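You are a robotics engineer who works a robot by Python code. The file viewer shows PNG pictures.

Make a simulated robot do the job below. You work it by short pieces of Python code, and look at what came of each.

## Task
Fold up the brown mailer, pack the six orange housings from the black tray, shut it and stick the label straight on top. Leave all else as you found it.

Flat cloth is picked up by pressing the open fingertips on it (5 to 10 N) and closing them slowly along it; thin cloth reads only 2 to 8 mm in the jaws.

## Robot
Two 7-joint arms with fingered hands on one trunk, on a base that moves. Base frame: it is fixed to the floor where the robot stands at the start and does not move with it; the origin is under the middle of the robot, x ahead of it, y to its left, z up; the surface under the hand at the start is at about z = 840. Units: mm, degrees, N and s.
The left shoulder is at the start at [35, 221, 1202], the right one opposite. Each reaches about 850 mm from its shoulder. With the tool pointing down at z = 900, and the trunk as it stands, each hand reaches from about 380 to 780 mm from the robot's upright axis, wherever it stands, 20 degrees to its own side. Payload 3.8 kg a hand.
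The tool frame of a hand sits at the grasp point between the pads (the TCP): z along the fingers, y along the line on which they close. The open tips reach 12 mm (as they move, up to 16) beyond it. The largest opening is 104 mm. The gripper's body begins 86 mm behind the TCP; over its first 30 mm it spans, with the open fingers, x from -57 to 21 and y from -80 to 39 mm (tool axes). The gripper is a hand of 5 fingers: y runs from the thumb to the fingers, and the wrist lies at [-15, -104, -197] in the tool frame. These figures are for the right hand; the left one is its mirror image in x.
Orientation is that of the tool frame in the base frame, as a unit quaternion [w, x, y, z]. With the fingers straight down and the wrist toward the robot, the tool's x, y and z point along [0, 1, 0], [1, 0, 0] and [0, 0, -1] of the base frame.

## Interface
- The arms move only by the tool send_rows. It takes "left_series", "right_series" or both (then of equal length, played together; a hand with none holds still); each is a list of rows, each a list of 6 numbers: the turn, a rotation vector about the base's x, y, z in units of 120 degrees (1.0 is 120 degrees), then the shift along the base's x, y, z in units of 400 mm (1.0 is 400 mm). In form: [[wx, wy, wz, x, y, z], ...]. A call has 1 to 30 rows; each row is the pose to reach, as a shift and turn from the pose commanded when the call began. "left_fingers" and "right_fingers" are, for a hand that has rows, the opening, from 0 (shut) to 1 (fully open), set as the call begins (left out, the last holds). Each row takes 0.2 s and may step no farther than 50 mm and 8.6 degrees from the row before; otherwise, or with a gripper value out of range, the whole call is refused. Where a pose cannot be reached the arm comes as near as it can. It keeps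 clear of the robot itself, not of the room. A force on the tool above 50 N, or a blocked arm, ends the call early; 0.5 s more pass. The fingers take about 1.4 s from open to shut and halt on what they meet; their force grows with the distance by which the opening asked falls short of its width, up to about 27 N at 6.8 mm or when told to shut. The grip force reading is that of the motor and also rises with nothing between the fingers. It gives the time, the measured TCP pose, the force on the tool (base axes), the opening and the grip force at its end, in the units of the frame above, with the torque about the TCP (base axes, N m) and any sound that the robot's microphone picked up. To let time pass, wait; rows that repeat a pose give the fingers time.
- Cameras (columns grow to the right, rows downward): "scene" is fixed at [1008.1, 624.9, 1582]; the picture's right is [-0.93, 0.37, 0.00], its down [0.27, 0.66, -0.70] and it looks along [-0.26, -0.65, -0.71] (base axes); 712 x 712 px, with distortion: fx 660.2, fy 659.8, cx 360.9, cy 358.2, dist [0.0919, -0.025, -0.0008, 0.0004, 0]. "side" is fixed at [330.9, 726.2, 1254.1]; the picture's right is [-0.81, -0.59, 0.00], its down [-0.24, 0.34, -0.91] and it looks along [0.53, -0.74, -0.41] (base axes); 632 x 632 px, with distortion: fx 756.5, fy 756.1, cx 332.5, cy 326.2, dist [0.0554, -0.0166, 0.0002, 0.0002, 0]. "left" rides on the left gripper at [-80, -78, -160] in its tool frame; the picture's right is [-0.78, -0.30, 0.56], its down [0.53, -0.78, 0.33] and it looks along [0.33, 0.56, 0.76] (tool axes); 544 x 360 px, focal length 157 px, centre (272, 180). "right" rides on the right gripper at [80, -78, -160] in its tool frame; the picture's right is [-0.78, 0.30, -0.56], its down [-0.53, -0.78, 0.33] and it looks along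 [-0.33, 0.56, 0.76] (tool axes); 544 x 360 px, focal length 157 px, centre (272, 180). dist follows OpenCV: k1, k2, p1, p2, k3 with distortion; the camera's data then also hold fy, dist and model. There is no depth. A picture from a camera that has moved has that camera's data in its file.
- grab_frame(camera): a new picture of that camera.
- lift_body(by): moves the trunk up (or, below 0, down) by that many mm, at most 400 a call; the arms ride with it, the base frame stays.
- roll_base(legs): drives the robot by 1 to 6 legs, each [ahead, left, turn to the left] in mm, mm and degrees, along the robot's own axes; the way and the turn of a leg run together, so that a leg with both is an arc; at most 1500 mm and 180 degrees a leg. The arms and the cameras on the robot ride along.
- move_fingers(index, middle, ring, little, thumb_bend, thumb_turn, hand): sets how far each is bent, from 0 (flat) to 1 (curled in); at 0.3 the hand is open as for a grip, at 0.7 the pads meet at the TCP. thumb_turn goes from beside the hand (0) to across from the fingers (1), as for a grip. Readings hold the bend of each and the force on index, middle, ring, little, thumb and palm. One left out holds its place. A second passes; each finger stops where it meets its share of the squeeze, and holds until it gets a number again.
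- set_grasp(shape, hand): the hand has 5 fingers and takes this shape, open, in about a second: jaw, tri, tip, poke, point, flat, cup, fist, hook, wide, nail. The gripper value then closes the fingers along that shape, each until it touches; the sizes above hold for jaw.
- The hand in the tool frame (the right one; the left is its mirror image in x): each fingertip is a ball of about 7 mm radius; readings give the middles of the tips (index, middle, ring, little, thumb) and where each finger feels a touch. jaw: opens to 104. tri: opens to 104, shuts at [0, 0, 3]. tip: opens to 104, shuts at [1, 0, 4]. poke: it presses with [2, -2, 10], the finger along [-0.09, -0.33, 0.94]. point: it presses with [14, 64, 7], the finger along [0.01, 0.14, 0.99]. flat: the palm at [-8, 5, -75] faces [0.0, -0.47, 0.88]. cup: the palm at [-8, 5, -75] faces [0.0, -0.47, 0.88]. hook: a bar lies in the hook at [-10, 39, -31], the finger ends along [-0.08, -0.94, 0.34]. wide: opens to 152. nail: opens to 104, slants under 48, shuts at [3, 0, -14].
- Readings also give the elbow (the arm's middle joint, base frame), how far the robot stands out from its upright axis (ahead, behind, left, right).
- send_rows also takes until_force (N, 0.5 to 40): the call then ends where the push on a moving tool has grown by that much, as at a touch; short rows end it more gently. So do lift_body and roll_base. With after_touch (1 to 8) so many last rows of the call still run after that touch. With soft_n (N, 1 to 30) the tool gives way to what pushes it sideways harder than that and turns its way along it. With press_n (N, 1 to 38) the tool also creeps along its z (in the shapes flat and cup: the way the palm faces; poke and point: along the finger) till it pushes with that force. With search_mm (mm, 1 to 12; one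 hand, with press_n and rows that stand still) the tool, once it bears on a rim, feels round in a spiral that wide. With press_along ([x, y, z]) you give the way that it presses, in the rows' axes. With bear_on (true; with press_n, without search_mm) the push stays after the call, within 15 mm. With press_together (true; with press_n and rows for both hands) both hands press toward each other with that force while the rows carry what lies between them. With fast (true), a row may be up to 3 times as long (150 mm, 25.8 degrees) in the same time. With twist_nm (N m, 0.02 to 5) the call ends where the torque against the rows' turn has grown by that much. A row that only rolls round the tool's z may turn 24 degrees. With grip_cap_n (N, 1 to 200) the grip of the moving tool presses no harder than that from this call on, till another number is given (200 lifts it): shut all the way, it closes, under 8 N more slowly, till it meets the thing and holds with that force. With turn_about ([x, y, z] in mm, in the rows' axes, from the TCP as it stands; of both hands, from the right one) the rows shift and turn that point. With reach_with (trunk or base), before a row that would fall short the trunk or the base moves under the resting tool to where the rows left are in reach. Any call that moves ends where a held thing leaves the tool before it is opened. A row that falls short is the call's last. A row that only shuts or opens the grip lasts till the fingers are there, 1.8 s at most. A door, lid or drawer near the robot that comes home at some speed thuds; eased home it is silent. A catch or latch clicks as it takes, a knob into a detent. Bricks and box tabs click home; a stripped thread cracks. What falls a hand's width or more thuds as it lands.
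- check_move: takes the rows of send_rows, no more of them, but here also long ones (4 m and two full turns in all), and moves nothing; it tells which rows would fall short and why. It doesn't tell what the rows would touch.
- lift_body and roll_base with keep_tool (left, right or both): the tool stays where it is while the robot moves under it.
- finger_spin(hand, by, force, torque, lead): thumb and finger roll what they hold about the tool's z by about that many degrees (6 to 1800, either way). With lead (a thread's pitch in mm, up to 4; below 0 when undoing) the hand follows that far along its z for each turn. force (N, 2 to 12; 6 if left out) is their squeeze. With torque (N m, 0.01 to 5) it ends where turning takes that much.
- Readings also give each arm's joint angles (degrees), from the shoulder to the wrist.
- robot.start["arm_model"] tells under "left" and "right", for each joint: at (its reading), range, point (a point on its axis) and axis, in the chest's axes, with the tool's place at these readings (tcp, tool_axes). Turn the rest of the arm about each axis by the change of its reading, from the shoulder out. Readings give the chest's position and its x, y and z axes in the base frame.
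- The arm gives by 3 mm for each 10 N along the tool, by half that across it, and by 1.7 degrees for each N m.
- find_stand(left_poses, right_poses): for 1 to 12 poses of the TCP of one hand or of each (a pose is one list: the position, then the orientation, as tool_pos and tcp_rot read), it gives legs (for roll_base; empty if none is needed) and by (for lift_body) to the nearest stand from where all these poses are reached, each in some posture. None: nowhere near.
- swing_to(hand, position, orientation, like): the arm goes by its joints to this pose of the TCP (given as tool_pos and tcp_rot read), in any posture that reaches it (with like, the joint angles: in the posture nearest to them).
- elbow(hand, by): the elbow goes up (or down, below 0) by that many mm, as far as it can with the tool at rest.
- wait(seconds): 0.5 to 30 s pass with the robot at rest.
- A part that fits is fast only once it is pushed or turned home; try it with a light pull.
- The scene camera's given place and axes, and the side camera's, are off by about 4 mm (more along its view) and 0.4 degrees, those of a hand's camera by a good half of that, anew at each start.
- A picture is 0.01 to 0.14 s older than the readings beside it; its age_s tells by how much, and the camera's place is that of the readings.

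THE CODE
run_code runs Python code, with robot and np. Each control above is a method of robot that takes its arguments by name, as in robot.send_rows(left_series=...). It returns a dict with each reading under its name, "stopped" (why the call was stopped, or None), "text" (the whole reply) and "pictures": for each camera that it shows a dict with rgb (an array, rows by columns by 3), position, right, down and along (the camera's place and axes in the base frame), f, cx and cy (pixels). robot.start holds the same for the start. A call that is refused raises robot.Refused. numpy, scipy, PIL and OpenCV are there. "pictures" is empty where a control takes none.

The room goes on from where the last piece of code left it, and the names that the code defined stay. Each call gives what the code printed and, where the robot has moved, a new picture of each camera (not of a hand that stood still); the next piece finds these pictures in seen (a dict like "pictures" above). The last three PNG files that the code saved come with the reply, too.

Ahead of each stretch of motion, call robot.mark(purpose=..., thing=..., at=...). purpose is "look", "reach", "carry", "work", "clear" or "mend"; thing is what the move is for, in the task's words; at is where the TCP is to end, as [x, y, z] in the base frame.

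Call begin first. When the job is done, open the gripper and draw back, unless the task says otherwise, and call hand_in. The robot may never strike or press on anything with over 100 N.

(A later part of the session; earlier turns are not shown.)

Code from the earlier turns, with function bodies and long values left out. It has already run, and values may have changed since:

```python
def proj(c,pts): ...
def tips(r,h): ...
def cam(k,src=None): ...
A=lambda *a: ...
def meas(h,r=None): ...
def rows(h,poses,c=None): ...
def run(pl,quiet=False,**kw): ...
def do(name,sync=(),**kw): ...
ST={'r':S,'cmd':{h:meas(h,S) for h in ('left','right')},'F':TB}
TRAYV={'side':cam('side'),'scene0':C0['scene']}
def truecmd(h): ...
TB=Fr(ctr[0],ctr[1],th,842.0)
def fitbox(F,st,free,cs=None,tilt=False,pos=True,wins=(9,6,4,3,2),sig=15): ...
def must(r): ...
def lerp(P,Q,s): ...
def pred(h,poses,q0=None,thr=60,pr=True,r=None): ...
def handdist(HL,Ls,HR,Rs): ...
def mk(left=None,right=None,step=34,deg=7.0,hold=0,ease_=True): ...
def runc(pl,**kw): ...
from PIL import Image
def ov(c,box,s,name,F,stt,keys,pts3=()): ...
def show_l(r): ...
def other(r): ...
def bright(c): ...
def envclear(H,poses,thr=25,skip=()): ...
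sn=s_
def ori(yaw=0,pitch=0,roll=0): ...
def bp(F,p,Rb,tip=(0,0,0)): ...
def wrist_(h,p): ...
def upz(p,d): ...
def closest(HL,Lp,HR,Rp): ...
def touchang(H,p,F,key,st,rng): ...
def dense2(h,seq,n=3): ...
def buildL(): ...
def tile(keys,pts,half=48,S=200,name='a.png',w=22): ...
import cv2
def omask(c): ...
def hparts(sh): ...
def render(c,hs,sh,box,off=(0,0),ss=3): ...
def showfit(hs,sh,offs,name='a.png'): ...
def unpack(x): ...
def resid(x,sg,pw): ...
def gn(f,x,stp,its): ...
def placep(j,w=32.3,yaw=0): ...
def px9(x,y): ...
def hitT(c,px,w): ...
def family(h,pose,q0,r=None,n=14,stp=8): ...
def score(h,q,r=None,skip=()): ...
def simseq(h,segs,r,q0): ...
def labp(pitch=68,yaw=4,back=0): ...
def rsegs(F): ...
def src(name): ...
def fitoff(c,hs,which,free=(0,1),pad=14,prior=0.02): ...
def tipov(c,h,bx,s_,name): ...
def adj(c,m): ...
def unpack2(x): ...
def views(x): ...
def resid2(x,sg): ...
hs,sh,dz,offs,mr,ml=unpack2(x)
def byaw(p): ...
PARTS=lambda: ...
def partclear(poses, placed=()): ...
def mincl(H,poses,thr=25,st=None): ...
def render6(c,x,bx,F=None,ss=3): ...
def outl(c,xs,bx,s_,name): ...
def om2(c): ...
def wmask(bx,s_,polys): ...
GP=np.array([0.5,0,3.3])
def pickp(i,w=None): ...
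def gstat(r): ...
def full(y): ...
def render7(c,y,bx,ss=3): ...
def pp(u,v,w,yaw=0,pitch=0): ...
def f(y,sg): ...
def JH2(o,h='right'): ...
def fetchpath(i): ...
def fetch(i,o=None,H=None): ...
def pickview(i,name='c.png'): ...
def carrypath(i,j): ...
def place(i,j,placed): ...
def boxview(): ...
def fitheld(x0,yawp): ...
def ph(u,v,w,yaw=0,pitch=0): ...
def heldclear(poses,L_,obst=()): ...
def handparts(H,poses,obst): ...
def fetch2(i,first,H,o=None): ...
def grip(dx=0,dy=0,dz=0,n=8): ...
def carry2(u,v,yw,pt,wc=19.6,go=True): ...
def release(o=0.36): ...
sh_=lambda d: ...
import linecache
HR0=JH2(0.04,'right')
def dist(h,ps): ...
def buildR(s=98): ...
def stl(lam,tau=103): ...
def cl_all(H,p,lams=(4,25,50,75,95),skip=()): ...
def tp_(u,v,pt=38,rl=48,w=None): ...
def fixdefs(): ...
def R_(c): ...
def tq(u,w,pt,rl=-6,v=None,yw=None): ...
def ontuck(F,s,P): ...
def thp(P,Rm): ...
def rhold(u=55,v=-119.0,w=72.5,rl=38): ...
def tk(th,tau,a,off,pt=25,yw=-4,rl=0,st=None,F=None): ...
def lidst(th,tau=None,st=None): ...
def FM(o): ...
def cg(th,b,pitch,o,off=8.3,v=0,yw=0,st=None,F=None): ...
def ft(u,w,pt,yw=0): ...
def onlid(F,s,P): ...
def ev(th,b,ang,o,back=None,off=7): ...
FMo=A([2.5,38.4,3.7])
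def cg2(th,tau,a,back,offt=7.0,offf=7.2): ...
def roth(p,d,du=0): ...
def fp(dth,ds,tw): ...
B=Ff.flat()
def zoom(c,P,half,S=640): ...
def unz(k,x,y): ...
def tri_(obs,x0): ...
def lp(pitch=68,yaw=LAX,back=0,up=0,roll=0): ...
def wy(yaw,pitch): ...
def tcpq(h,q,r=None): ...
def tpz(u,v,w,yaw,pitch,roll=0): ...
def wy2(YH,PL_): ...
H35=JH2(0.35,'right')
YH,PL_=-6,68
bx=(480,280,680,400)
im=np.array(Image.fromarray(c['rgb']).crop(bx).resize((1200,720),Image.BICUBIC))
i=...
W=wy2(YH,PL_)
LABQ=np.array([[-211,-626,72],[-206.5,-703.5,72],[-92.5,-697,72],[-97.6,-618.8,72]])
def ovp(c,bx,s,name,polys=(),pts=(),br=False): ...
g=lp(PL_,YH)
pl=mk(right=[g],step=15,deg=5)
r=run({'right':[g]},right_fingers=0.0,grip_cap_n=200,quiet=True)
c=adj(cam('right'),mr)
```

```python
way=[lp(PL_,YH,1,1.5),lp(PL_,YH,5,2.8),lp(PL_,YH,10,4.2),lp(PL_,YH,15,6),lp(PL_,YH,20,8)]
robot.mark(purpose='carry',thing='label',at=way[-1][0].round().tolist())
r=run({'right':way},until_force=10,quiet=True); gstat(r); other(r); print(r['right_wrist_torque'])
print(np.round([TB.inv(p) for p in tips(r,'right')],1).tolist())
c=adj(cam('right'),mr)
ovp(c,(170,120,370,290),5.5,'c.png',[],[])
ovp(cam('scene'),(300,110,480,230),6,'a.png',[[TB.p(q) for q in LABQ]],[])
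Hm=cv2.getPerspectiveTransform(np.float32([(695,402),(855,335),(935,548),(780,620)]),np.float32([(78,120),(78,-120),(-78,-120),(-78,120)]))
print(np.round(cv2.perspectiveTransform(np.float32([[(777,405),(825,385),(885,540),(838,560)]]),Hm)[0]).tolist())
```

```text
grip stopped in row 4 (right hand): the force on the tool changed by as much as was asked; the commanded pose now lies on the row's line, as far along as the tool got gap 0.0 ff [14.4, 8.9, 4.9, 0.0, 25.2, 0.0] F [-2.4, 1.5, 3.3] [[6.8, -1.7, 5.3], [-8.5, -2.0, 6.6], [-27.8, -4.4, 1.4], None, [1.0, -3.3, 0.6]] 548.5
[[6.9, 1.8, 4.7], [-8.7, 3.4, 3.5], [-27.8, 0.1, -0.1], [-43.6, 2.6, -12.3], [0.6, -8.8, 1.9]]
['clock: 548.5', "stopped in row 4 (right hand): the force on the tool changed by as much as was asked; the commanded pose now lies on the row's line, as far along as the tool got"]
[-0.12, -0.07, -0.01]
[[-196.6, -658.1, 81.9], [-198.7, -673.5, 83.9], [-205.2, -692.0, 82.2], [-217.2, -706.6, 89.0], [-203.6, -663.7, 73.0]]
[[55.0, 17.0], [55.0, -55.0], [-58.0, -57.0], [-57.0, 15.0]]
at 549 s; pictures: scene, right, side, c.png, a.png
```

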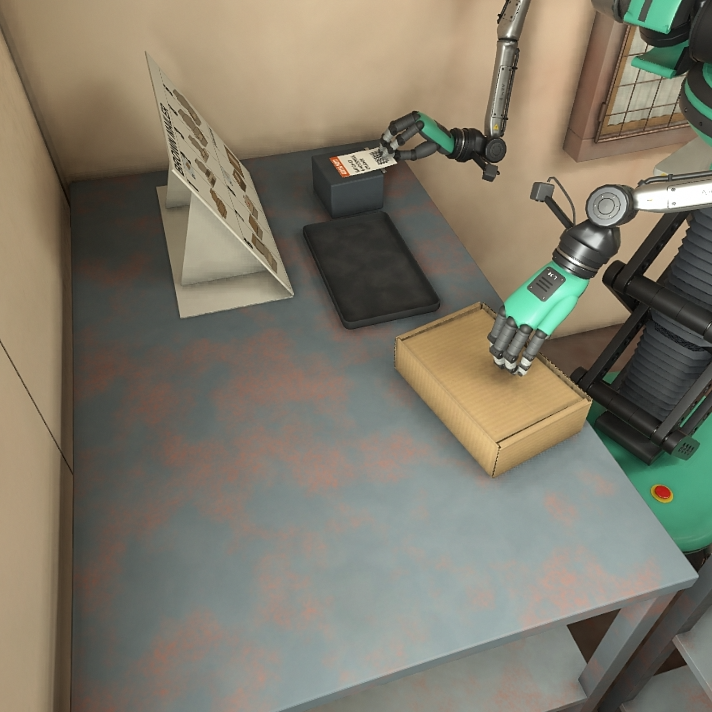

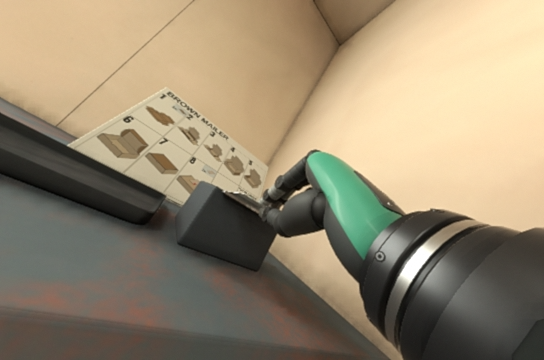

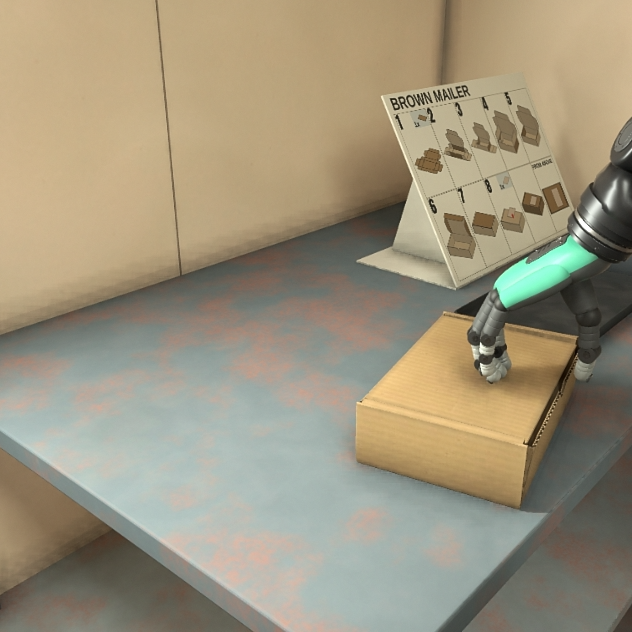

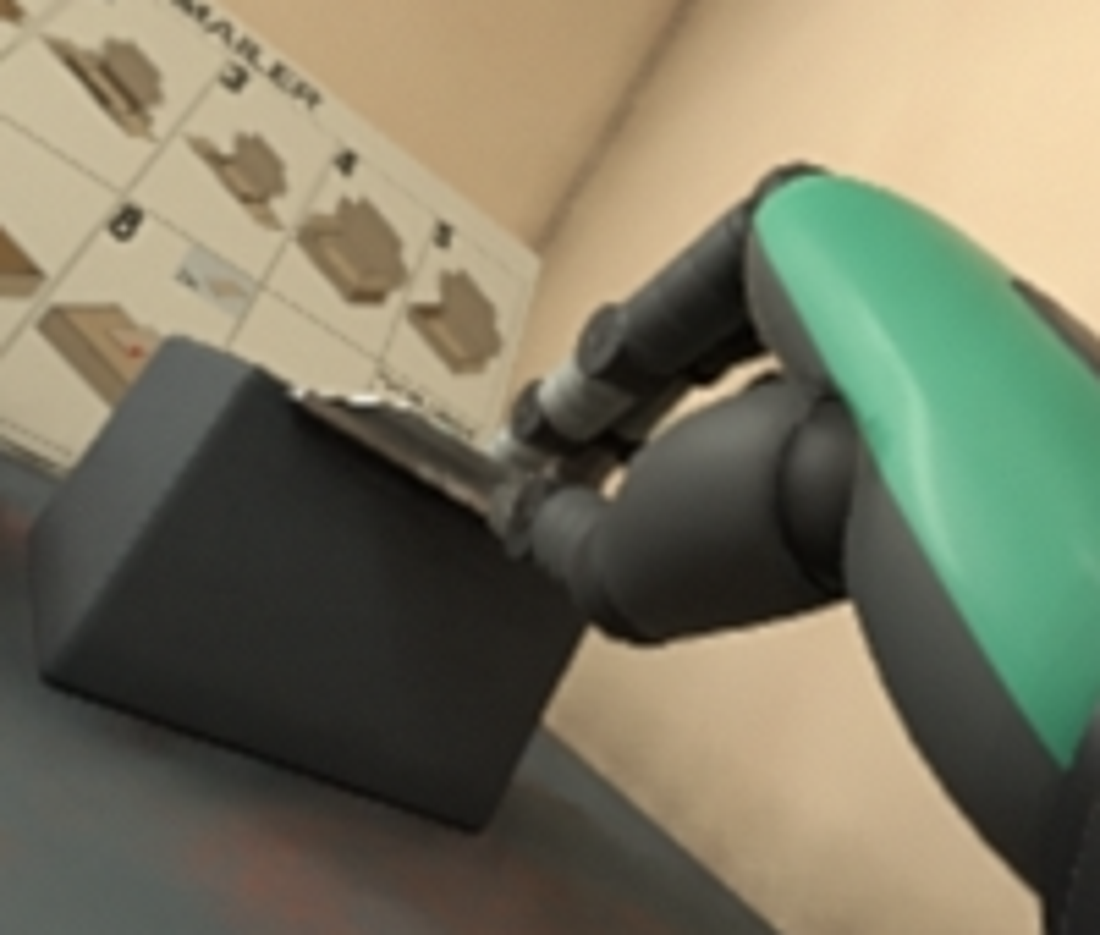

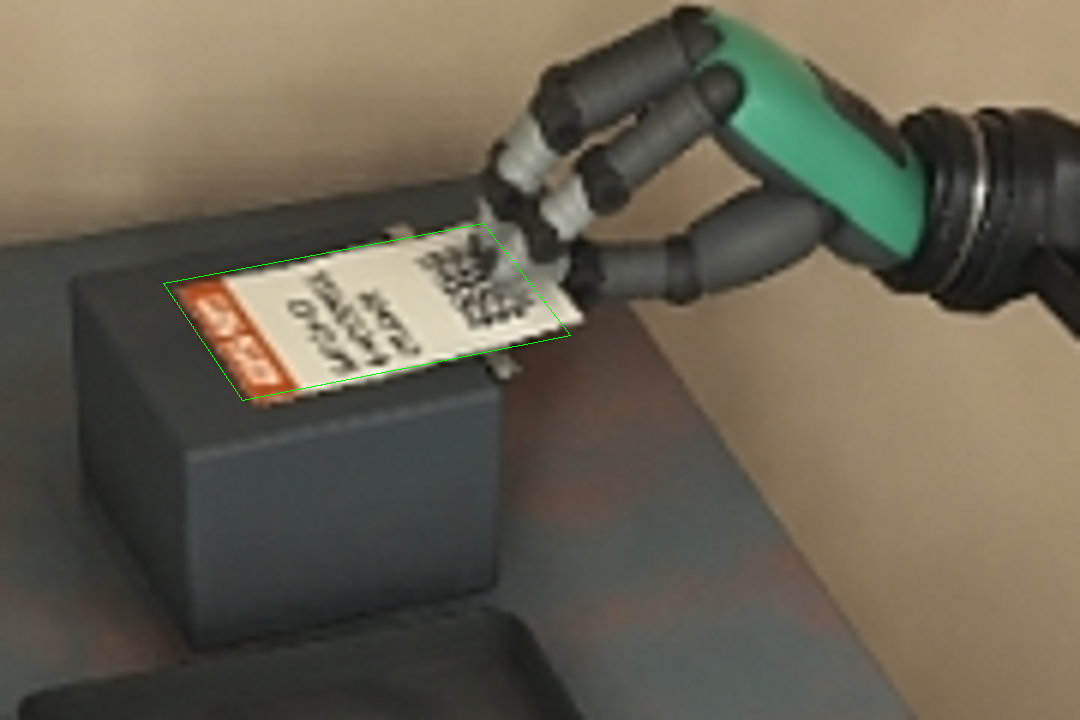

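```python
truecmd('right'); truecmd('left'); Rc=ST['cmd']['right']; print(TB.inv(Rc[0]+Rc[1]@GP).round(1))
def mv(p,du,dv,dw): return (p[0]+TB.R@A([du,dv,dw]),p[1])
way=[mv(Rc,-1,0,3),mv(Rc,-3,0,8),mv(Rc,-5,0,13),mv(Rc,-7,0,18),mv(Rc,-9,0,23),mv(Rc,-10,0,28),mv(Rc,-11,0,33)]
robot.mark(purpose='carry',thing='label',at=way[-1][0].round().tolist())
r=run({'right':way},until_force=14,quiet=True); gstat(r); other(r); print(r['right_wrist_torque'])
print(np.round([TB.inv(p) for p in tips(r,'right')],1).tolist())
c=adj(cam('right'),mr)
ovp(c,(170,120,370,290),5.5,'c.png',[],[])
ovp(cam('scene'),(300,90,480,230),6,'a.png',[[TB.p(q) for q in LABQ]],[])
```

```text
[-197.  -664.3   79.2]
grip None gap 0.0 ff [13.8, 8.4, 0.0, 0.1, 22.5, 0.1] F [0.0, -1.2, 0.7] [[7.0, -2.1, 3.4], [-8.8, -0.5, 2.8], None, None, [0.9, -1.8, 1.7]] 550.7
[[6.9, 1.8, 4.7], [-9.9, 3.8, 4.2], [-27.0, -4.8, -1.7], [-43.6, 2.6, -12.3], [0.5, -6.4, 2.5]]
['clock: 550.7']
[-0.02, 0.02, 0.01]
[[-205.0, -657.9, 112.5], [-206.5, -674.6, 114.6], [-216.9, -690.7, 108.8], [-225.7, -706.5, 119.6], [-210.7, -663.7, 105.7]]
at 551 s; pictures: scene, right, side, c.png, a.png
```

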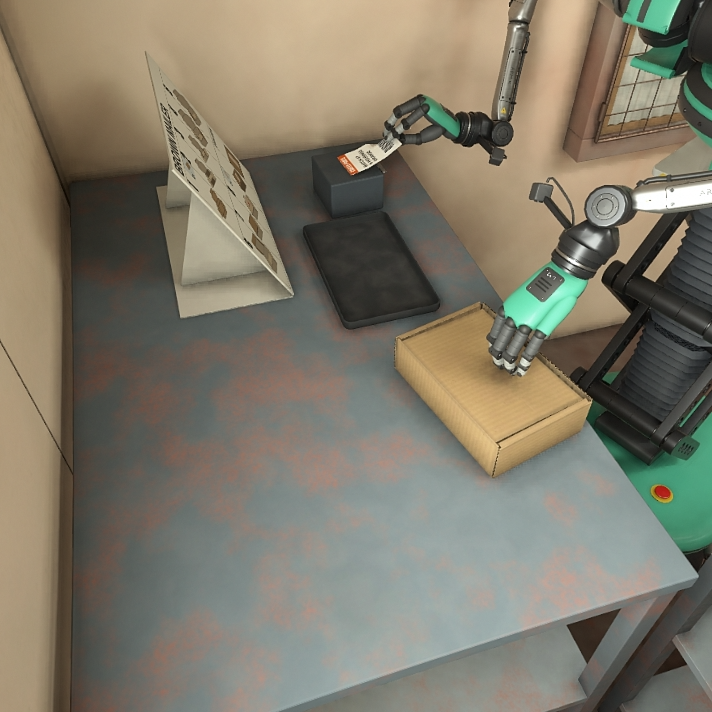

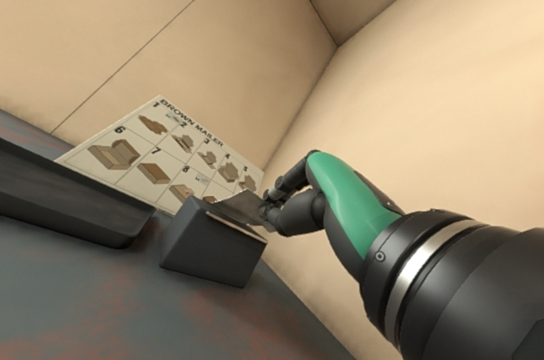

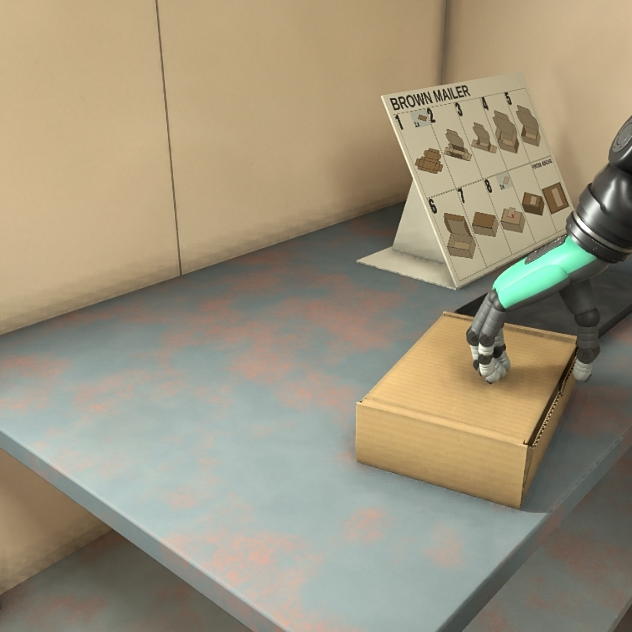

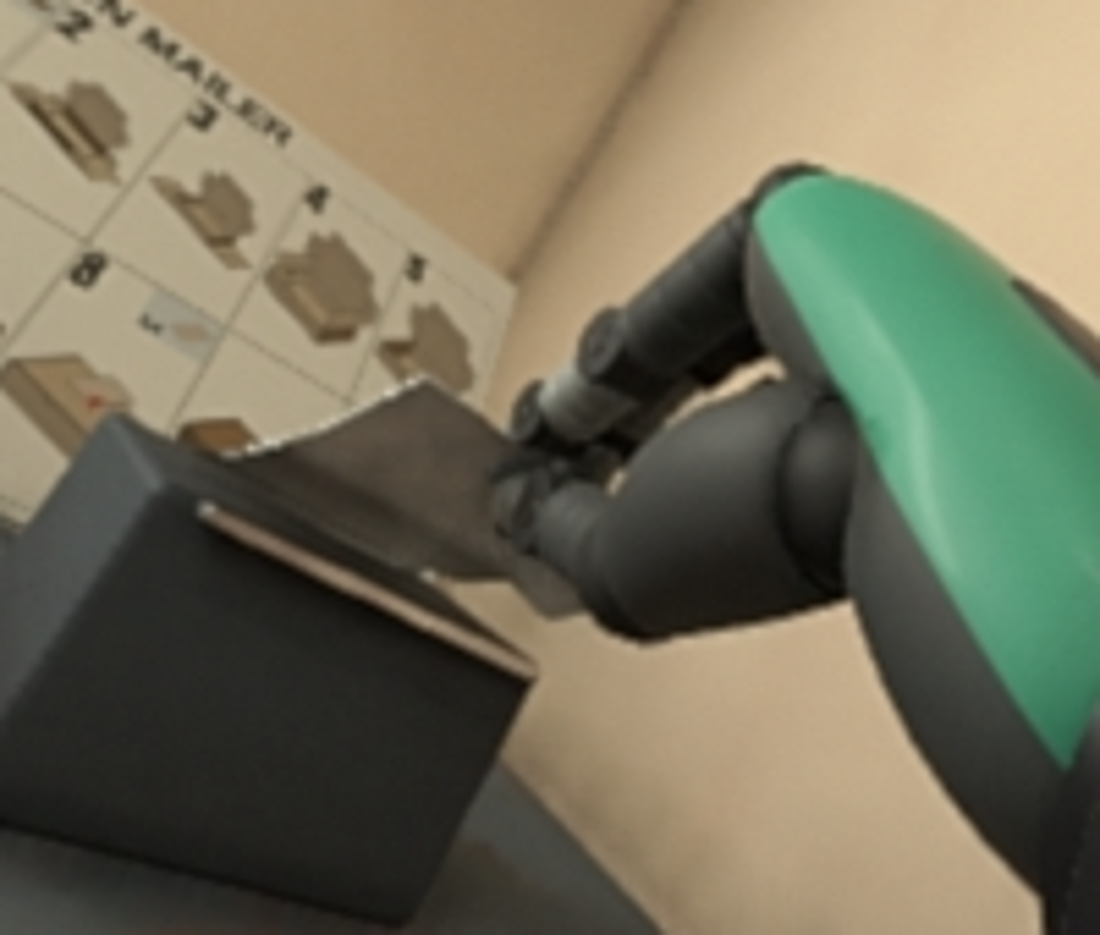

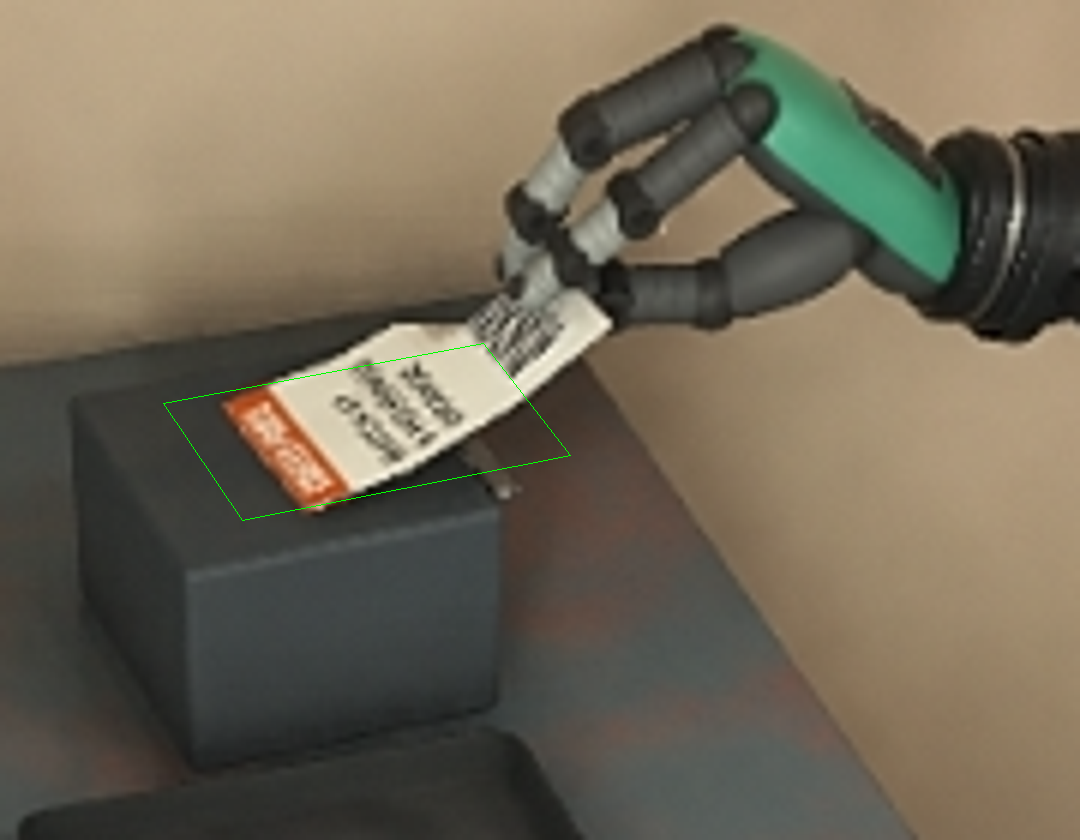

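```python
print(ST['r']['right_bend'],src('do'))
robot.mark(purpose='carry',thing='label',at=meas('right')[0].round().tolist())
r=do('move_fingers',hand='right',ring=0.58,little=0.58); gstat(r); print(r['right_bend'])
c=adj(cam('right'),mr)
ovp(c,(170,120,370,290),5.5,'c.png',[],[])
ovp(cam('scene'),(300,90,480,230),6,'a.png',[[TB.p(q) for q in LABQ]],[])
```

```text
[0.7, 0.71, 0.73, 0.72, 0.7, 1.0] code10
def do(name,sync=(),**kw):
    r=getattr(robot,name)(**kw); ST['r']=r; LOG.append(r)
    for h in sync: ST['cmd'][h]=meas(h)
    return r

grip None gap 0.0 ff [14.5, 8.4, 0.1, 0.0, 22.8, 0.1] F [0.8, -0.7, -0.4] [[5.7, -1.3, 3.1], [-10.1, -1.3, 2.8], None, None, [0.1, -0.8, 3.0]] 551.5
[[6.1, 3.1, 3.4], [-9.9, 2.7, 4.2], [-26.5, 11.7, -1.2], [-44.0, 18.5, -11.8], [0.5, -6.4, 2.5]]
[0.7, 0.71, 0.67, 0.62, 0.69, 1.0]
at 552 s; pictures: scene, side, c.png, a.png
```

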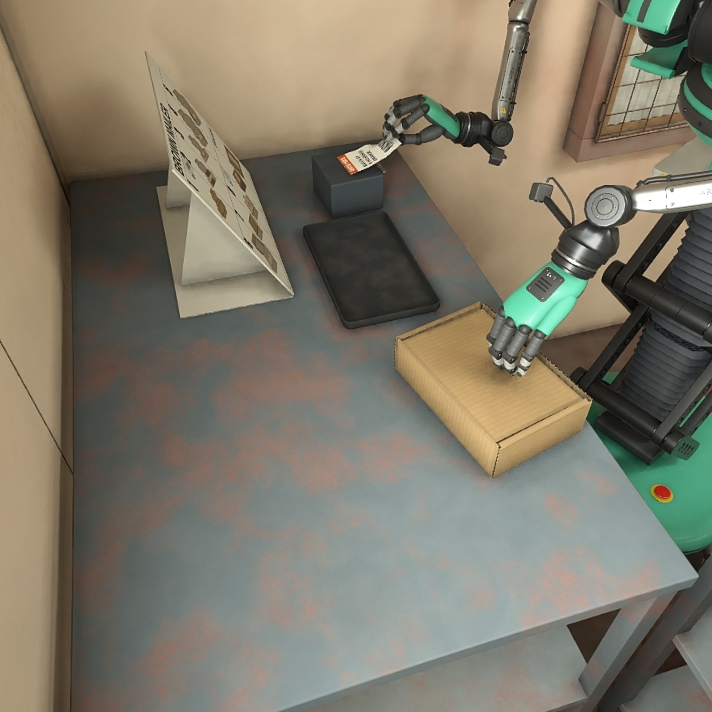

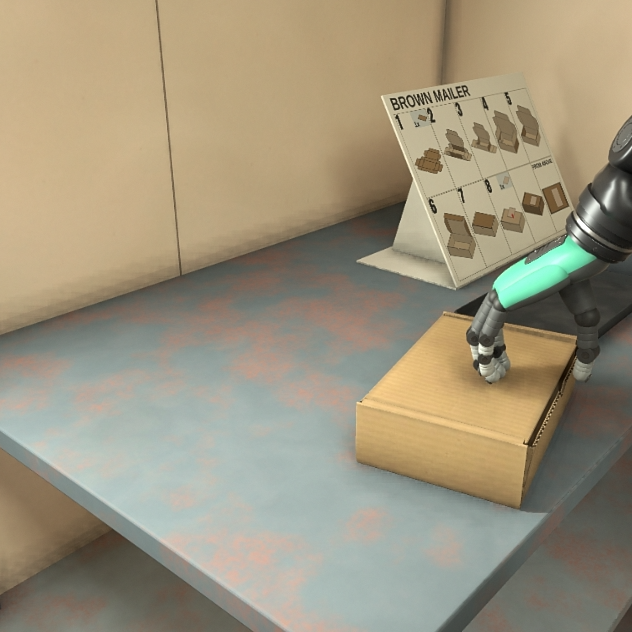

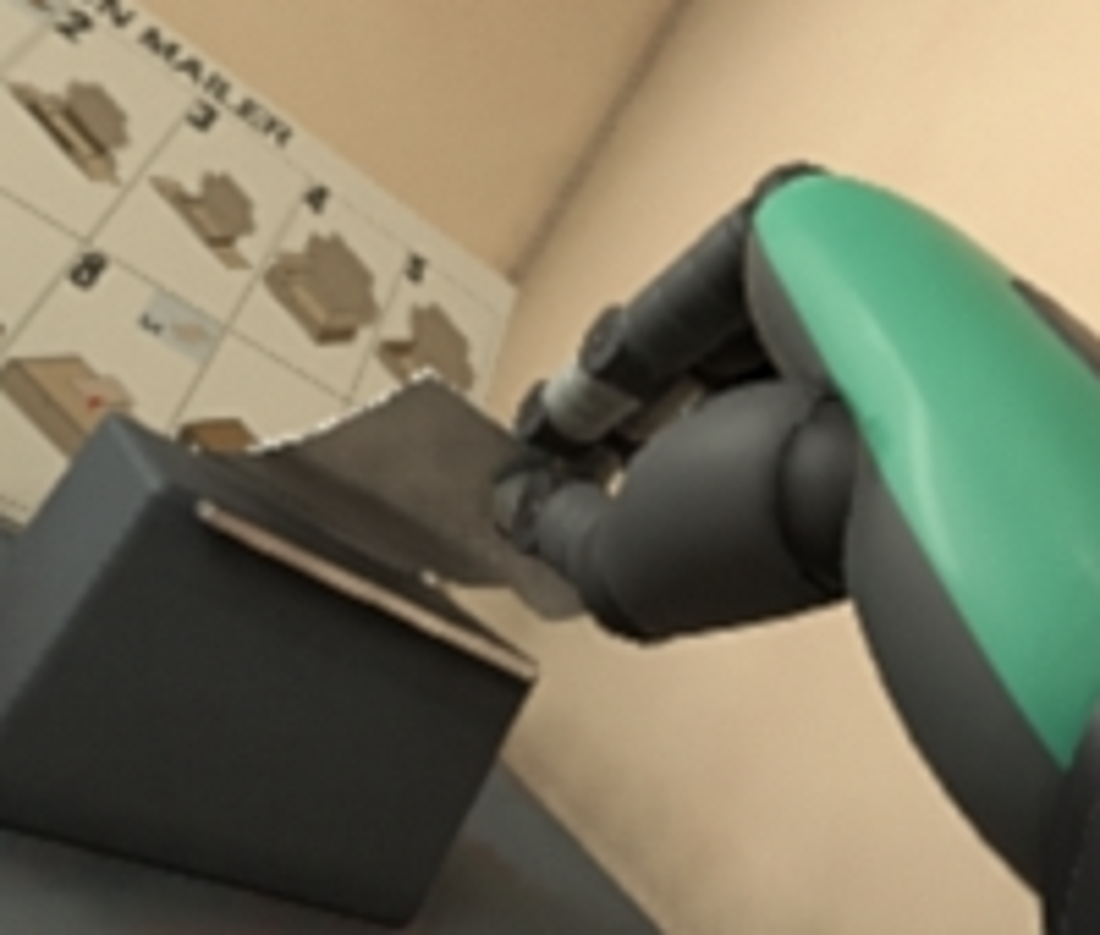

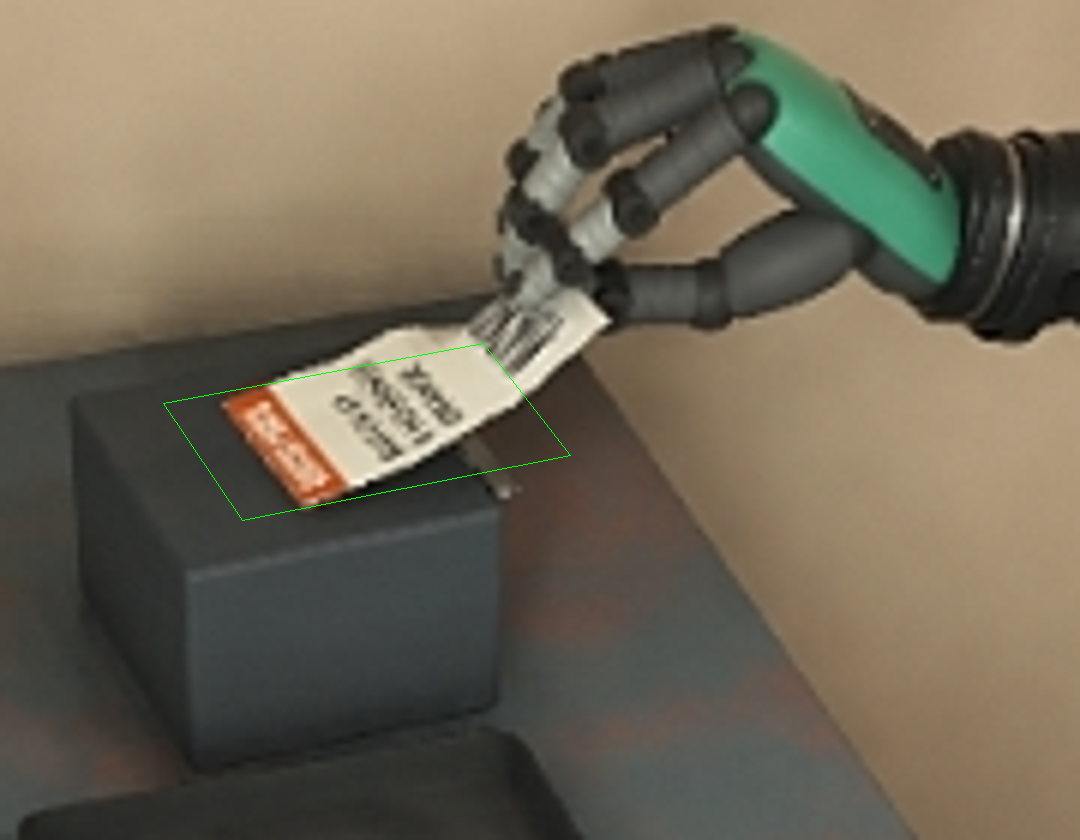

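```python
Rc=ST['cmd']['right']; Lc=ST['cmd']['left']; yb=B.th-TB.th; print(yb,TB.inv(B.o))
Rw=[mv(Rc,2,0,32),tpz(-192,-645,176,YH,69),tpz(-160,-520,182,-3,70),tpz(-150,-380,182,0,70),tpz(-168,-270,180,yb-9.5,70)]
H58=JH2(0.58,'left')
LPk=bp(B,[18,72,118],ori(-45,-5,0),FMo)
Lw=[upz(Lc,8),upz(Lc,24),lerp(upz(Lc,40),LPk,0.3),lerp(upz(Lc,48),LPk,0.65),LPk]
pl=mk(left=Lw,right=Rw,step=[16,24,36,40,34],deg=7); print(len(pl['left']))
print(robot.check_move(right_series=rows('right',pl['right']),left_series=rows('left',pl['left']))['text'][:200])
pred('left',Lw); pred('right',Rw); print(dist('left',Lw),dist('right',Rw),handdist(H58,Lw,HR0,Rw))
for pt in (50,60,70):
    RA=bp(B,[-46,-20,88],ori(-9.5,pt),GP)
    print(pt,[closest(H58,bp(B,[u,-20,73],ori(yw,-6,0),FMo),HR0,RA) for u,yw in ((30,-45),(30,-60),(40,-45))],closest(H58,LPk,HR0,RA),closest(H58,LPk,HR0,upz(RA,80)))
```

```text
13.620062952209281 [-159.96  -76.45    0.  ]
16
every row is in reach
left fingertips at the last pose, as now bent (base frame): [[604.0, 164.0, 960.0], [614.0, 178.0, 960.0], [625.0, 191.0, 963.0], [636.0, 202.0, 976.0], [547.0, 213.0, 968.0]]
ri
  left q_end [100, 29, -103, 69, 108, -51, -19] margin [59, 39, 28, 56, 56, 60, 102] {}
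  right q_end [68, 52, -101, 123, -47, -100, 105] margin [102, 32, 32, 11, 95, 15, 20] {'rwall': 35}
[491, 490, 495, 514, 545] [344, 321, 307, 324, 352] [332, 332, 270, 207, 186]
50 [(17, 'thumbP', 'indexP'), (34, 'thumbP', 'indexP'), (24, 'thumbP', 'indexP')] (70, 'indexP', 'indexP') (65, 'indexP', 'indexM')
60 [(23, 'thumbP', 'indexM'), (40, 'thumbP', 'indexM'), (29, 'thumbP', 'indexM')] (76, 'indexM', 'indexM') (67, 'indexP', 'indexM')
70 [(26, 'thumbP', 'indexM'), (44, 'thumbP', 'indexM'), (32, 'thumbP', 'indexM')] (79, 'indexM', 'indexM') (70, 'indexP', 'indexM')
at 552 s; pictures: scene, side
```

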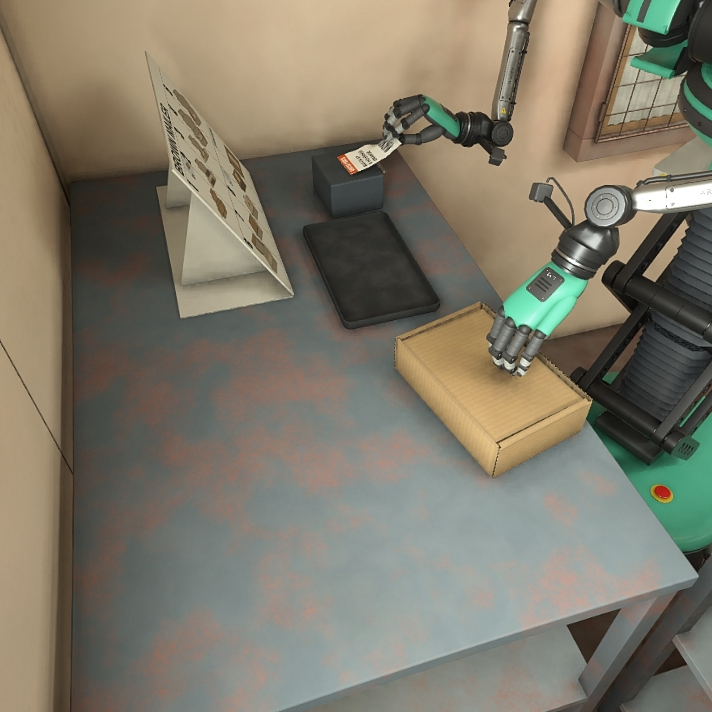

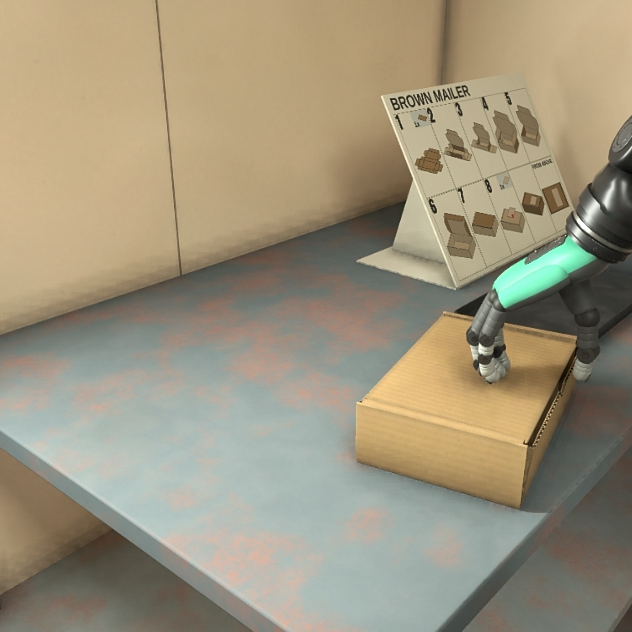

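```python
pl=mk(left=Lw[:2],right=Rw[:2],step=[14,20],deg=7); print(len(pl['left']))
robot.mark(purpose='carry',thing='label',at=Rw[-1][0].round().tolist())
r=runc(pl,quiet=True); gstat(r); show_l(r); other(r)
Ff,s4=fitbox(B,sn,['back','lid'],wins=(9,6,4,3,2)); print('theta',s4['lid']+s4['back']-90)
c=cam('side'); ov(c,(340,280,632,530),3.5,'b.png',Ff,s4,['lid'])
ovp(adj(cam('right'),mr),(170,140,370,310),5,'c.png',[],[])
ovp(cam('scene'),(300,60,480,200),6,'a.png',[],[])
```

```text
6
grip None gap 0.0 ff [14.9, 9.1, 0.0, 0.0, 23.8, 0.0] F [-0.2, 0.8, -0.1] [[6.2, -0.7, 2.9], [-9.6, -0.6, 3.5], None, None, [-0.5, -0.9, 2.2]] 553.8
[[6.1, 3.1, 3.4], [-10.2, 4.7, 4.1], [-26.2, 16.3, -1.2], [-44.2, 23.2, -12.1], [0.4, -5.1, 0.7]]
None F [0.2, -0.2, -0.3] ff [0.0, 0.1, 0.0, 0.0, 0.1, 0.0] gap 60.1 []
[[-25.1, -9.1, 92.7], [-25.0, 9.2, 92.7], [-23.9, 24.8, 95.8], [-99.3, -2.5, 104.9]]
['clock: 553.8']
Fr6([603.6, 96.9, 842.0, 8.7, 0.0, 0.0]) {'back': 91.4, 'lid': 90.6} med 0.47 n 479
theta 91.95867103308984
at 554 s; pictures: scene, right, left, side, b.png, c.png, a.png
```

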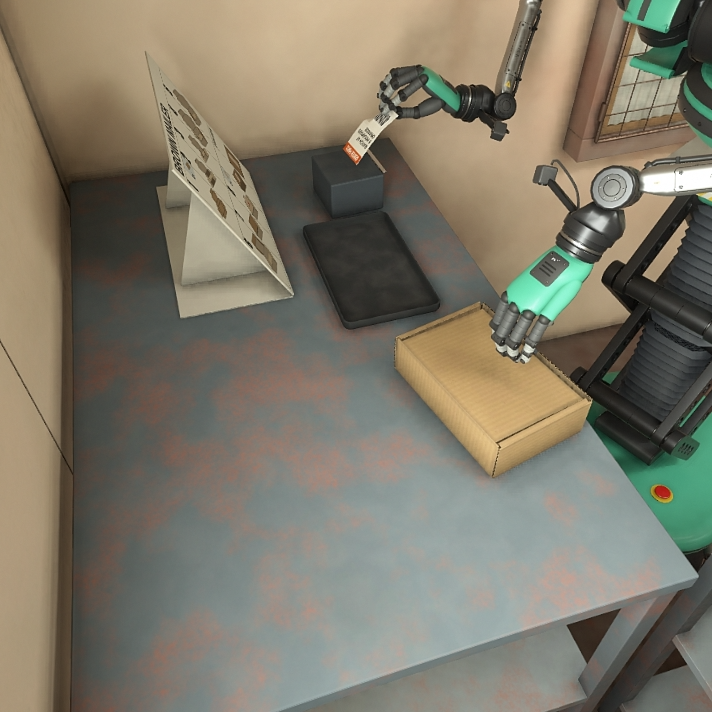

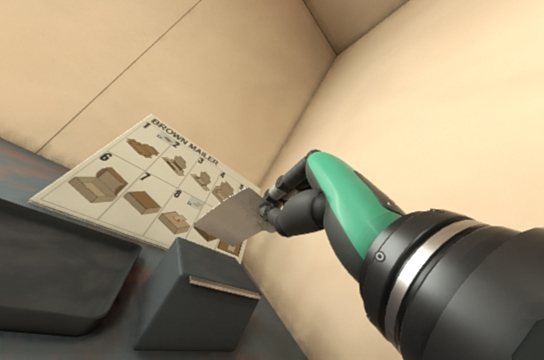

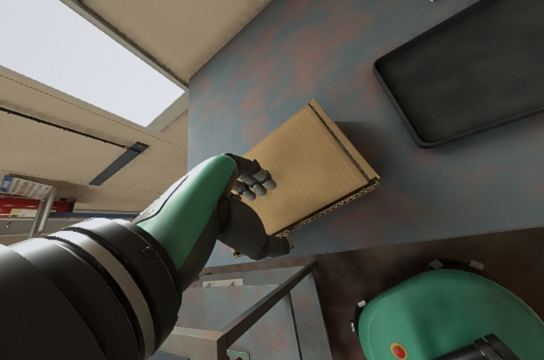

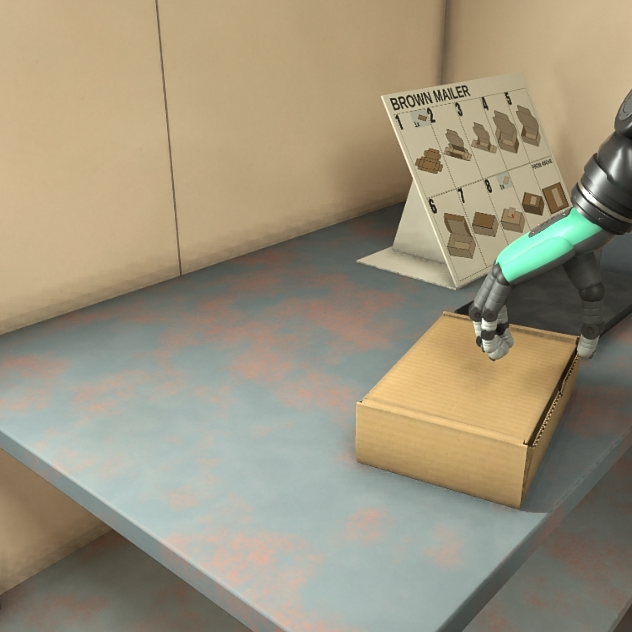

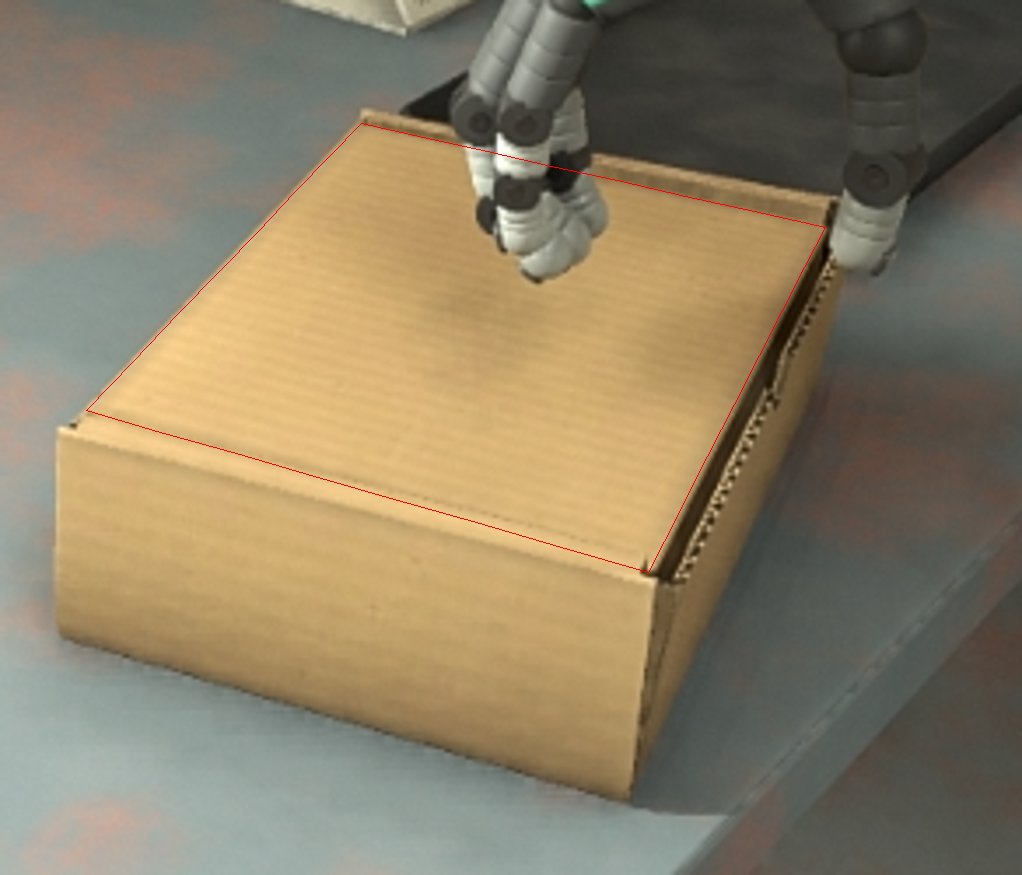

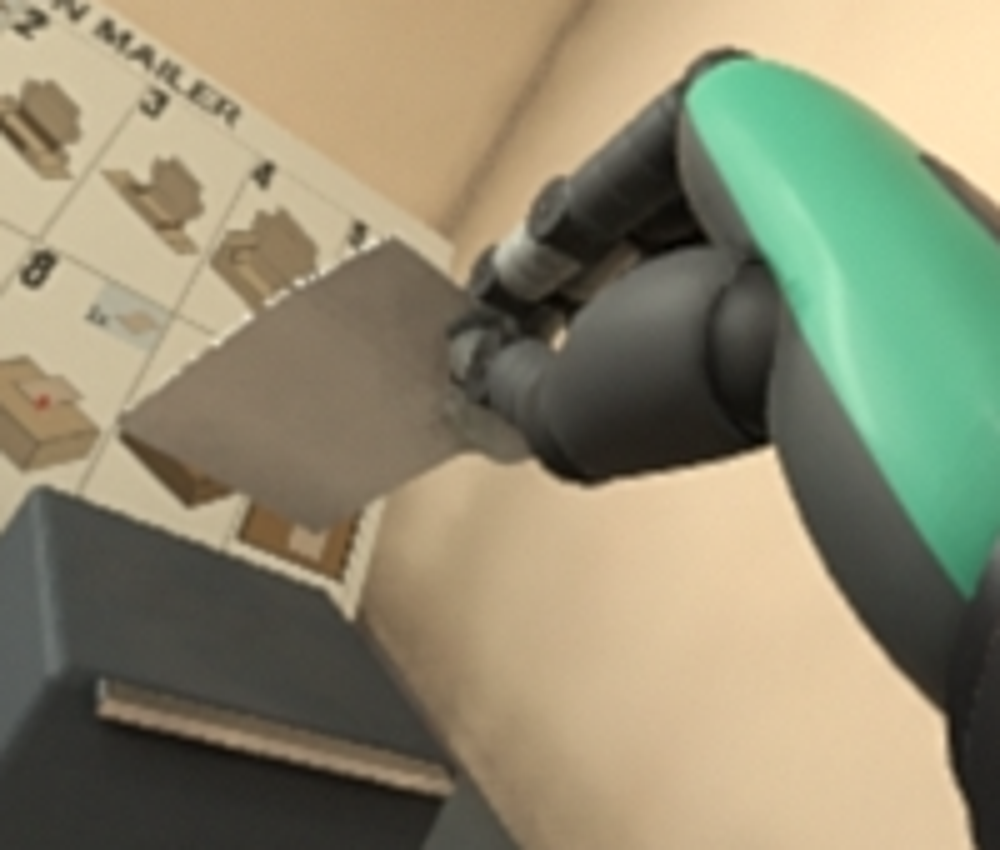

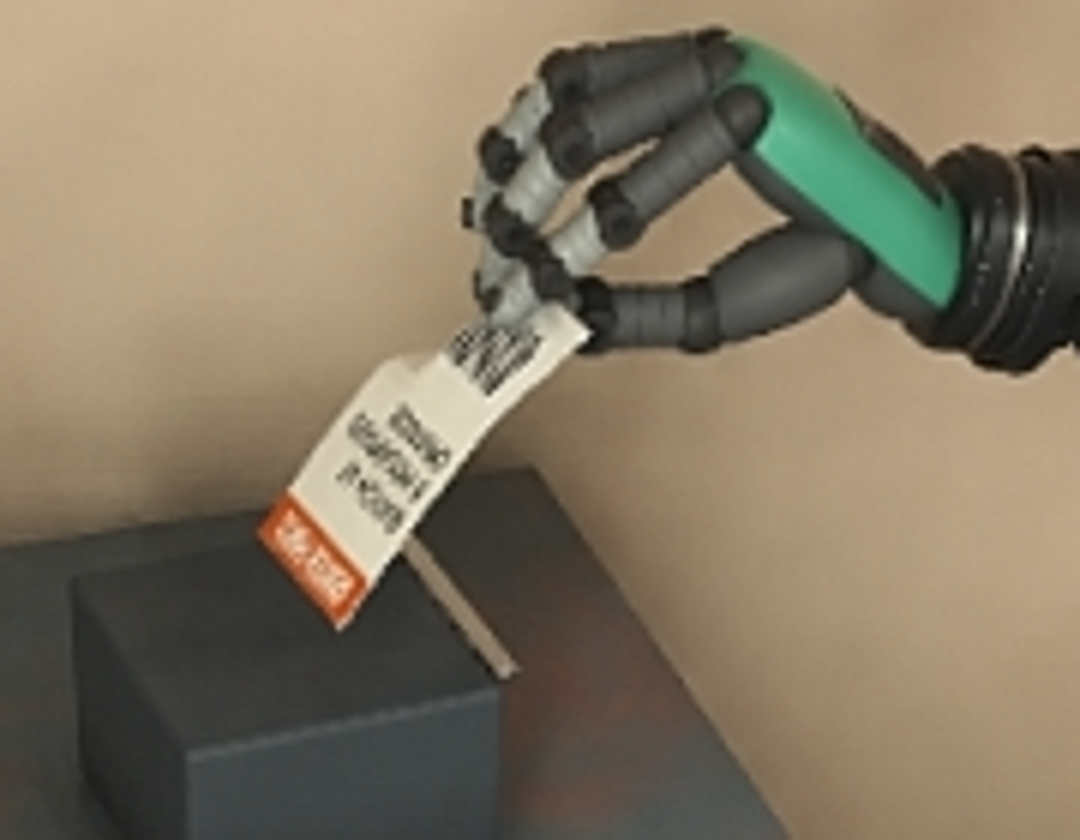

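```python
B=Ff.flat(); sn.update(s4)
RHv=bp(B,[-30,-20,160],ori(-9.5,70),GP)
LPk=bp(B,[22,78,112],ori(-50,-5,0),FMo); Lc=ST['cmd']['left']
Rw=[tpz(-160,-520,182,-3,70),tpz(-150,-380,182,0,70),tpz(-168,-240,176,yb-9.5,70),RHv]
Lw=[lerp(upz(Lc,14),LPk,0.35),lerp(upz(Lc,22),LPk,0.7),LPk,LPk]
pl=mk(left=Lw,right=Rw,step=[38,44,44,30],deg=7); print(len(pl['left']))
print(robot.check_move(right_series=rows('right',pl['right']),left_series=rows('left',pl['left']))['text'][:30],handdist(H58,Lw,HR0,Rw))
robot.mark(purpose='carry',thing='label',at=RHv[0].round().tolist())
r=runc(pl,quiet=True); gstat(r); other(r); print(r['right_joint angles'],r['left_joint angles'])
CS={k:cam(k) for k in ('scene','side','left','right')}
ovp(CS['scene'],(400,220,600,420),5.5,'a.png',[],[])
ovp(CS['side'],(420,200,632,420),5,'b.png',[],[])
ovp(CS['left'],(260,100,500,300),4.5,'c.png',[],[],br=True)
```

```text
17
every row is in reach
left fin [280, 221, 177, 69]
grip None gap 0.0 ff [15.0, 9.0, 0.0, 0.1, 24.0, 0.0] F [-0.1, -0.1, -0.6] [[6.0, -1.1, 3.1], [-10.1, -1.6, 3.0], None, None, [0.2, -1.0, 2.1]] 557.8
[[6.1, 3.1, 3.4], [-10.2, 4.7, 4.1], [-26.2, 16.3, -1.2], [-44.2, 23.2, -12.1], [0.4, -5.1, 0.7]]
['clock: 557.8']
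[66.9, 18.9, -97.3, 95.3, -43.2, -103.4, 99.4] [97.4, 27.6, -100.0, 63.8, 110.8, -54.3, -29.2]
at 558 s; pictures: scene, right, left, side, a.png, b.png, c.png
```

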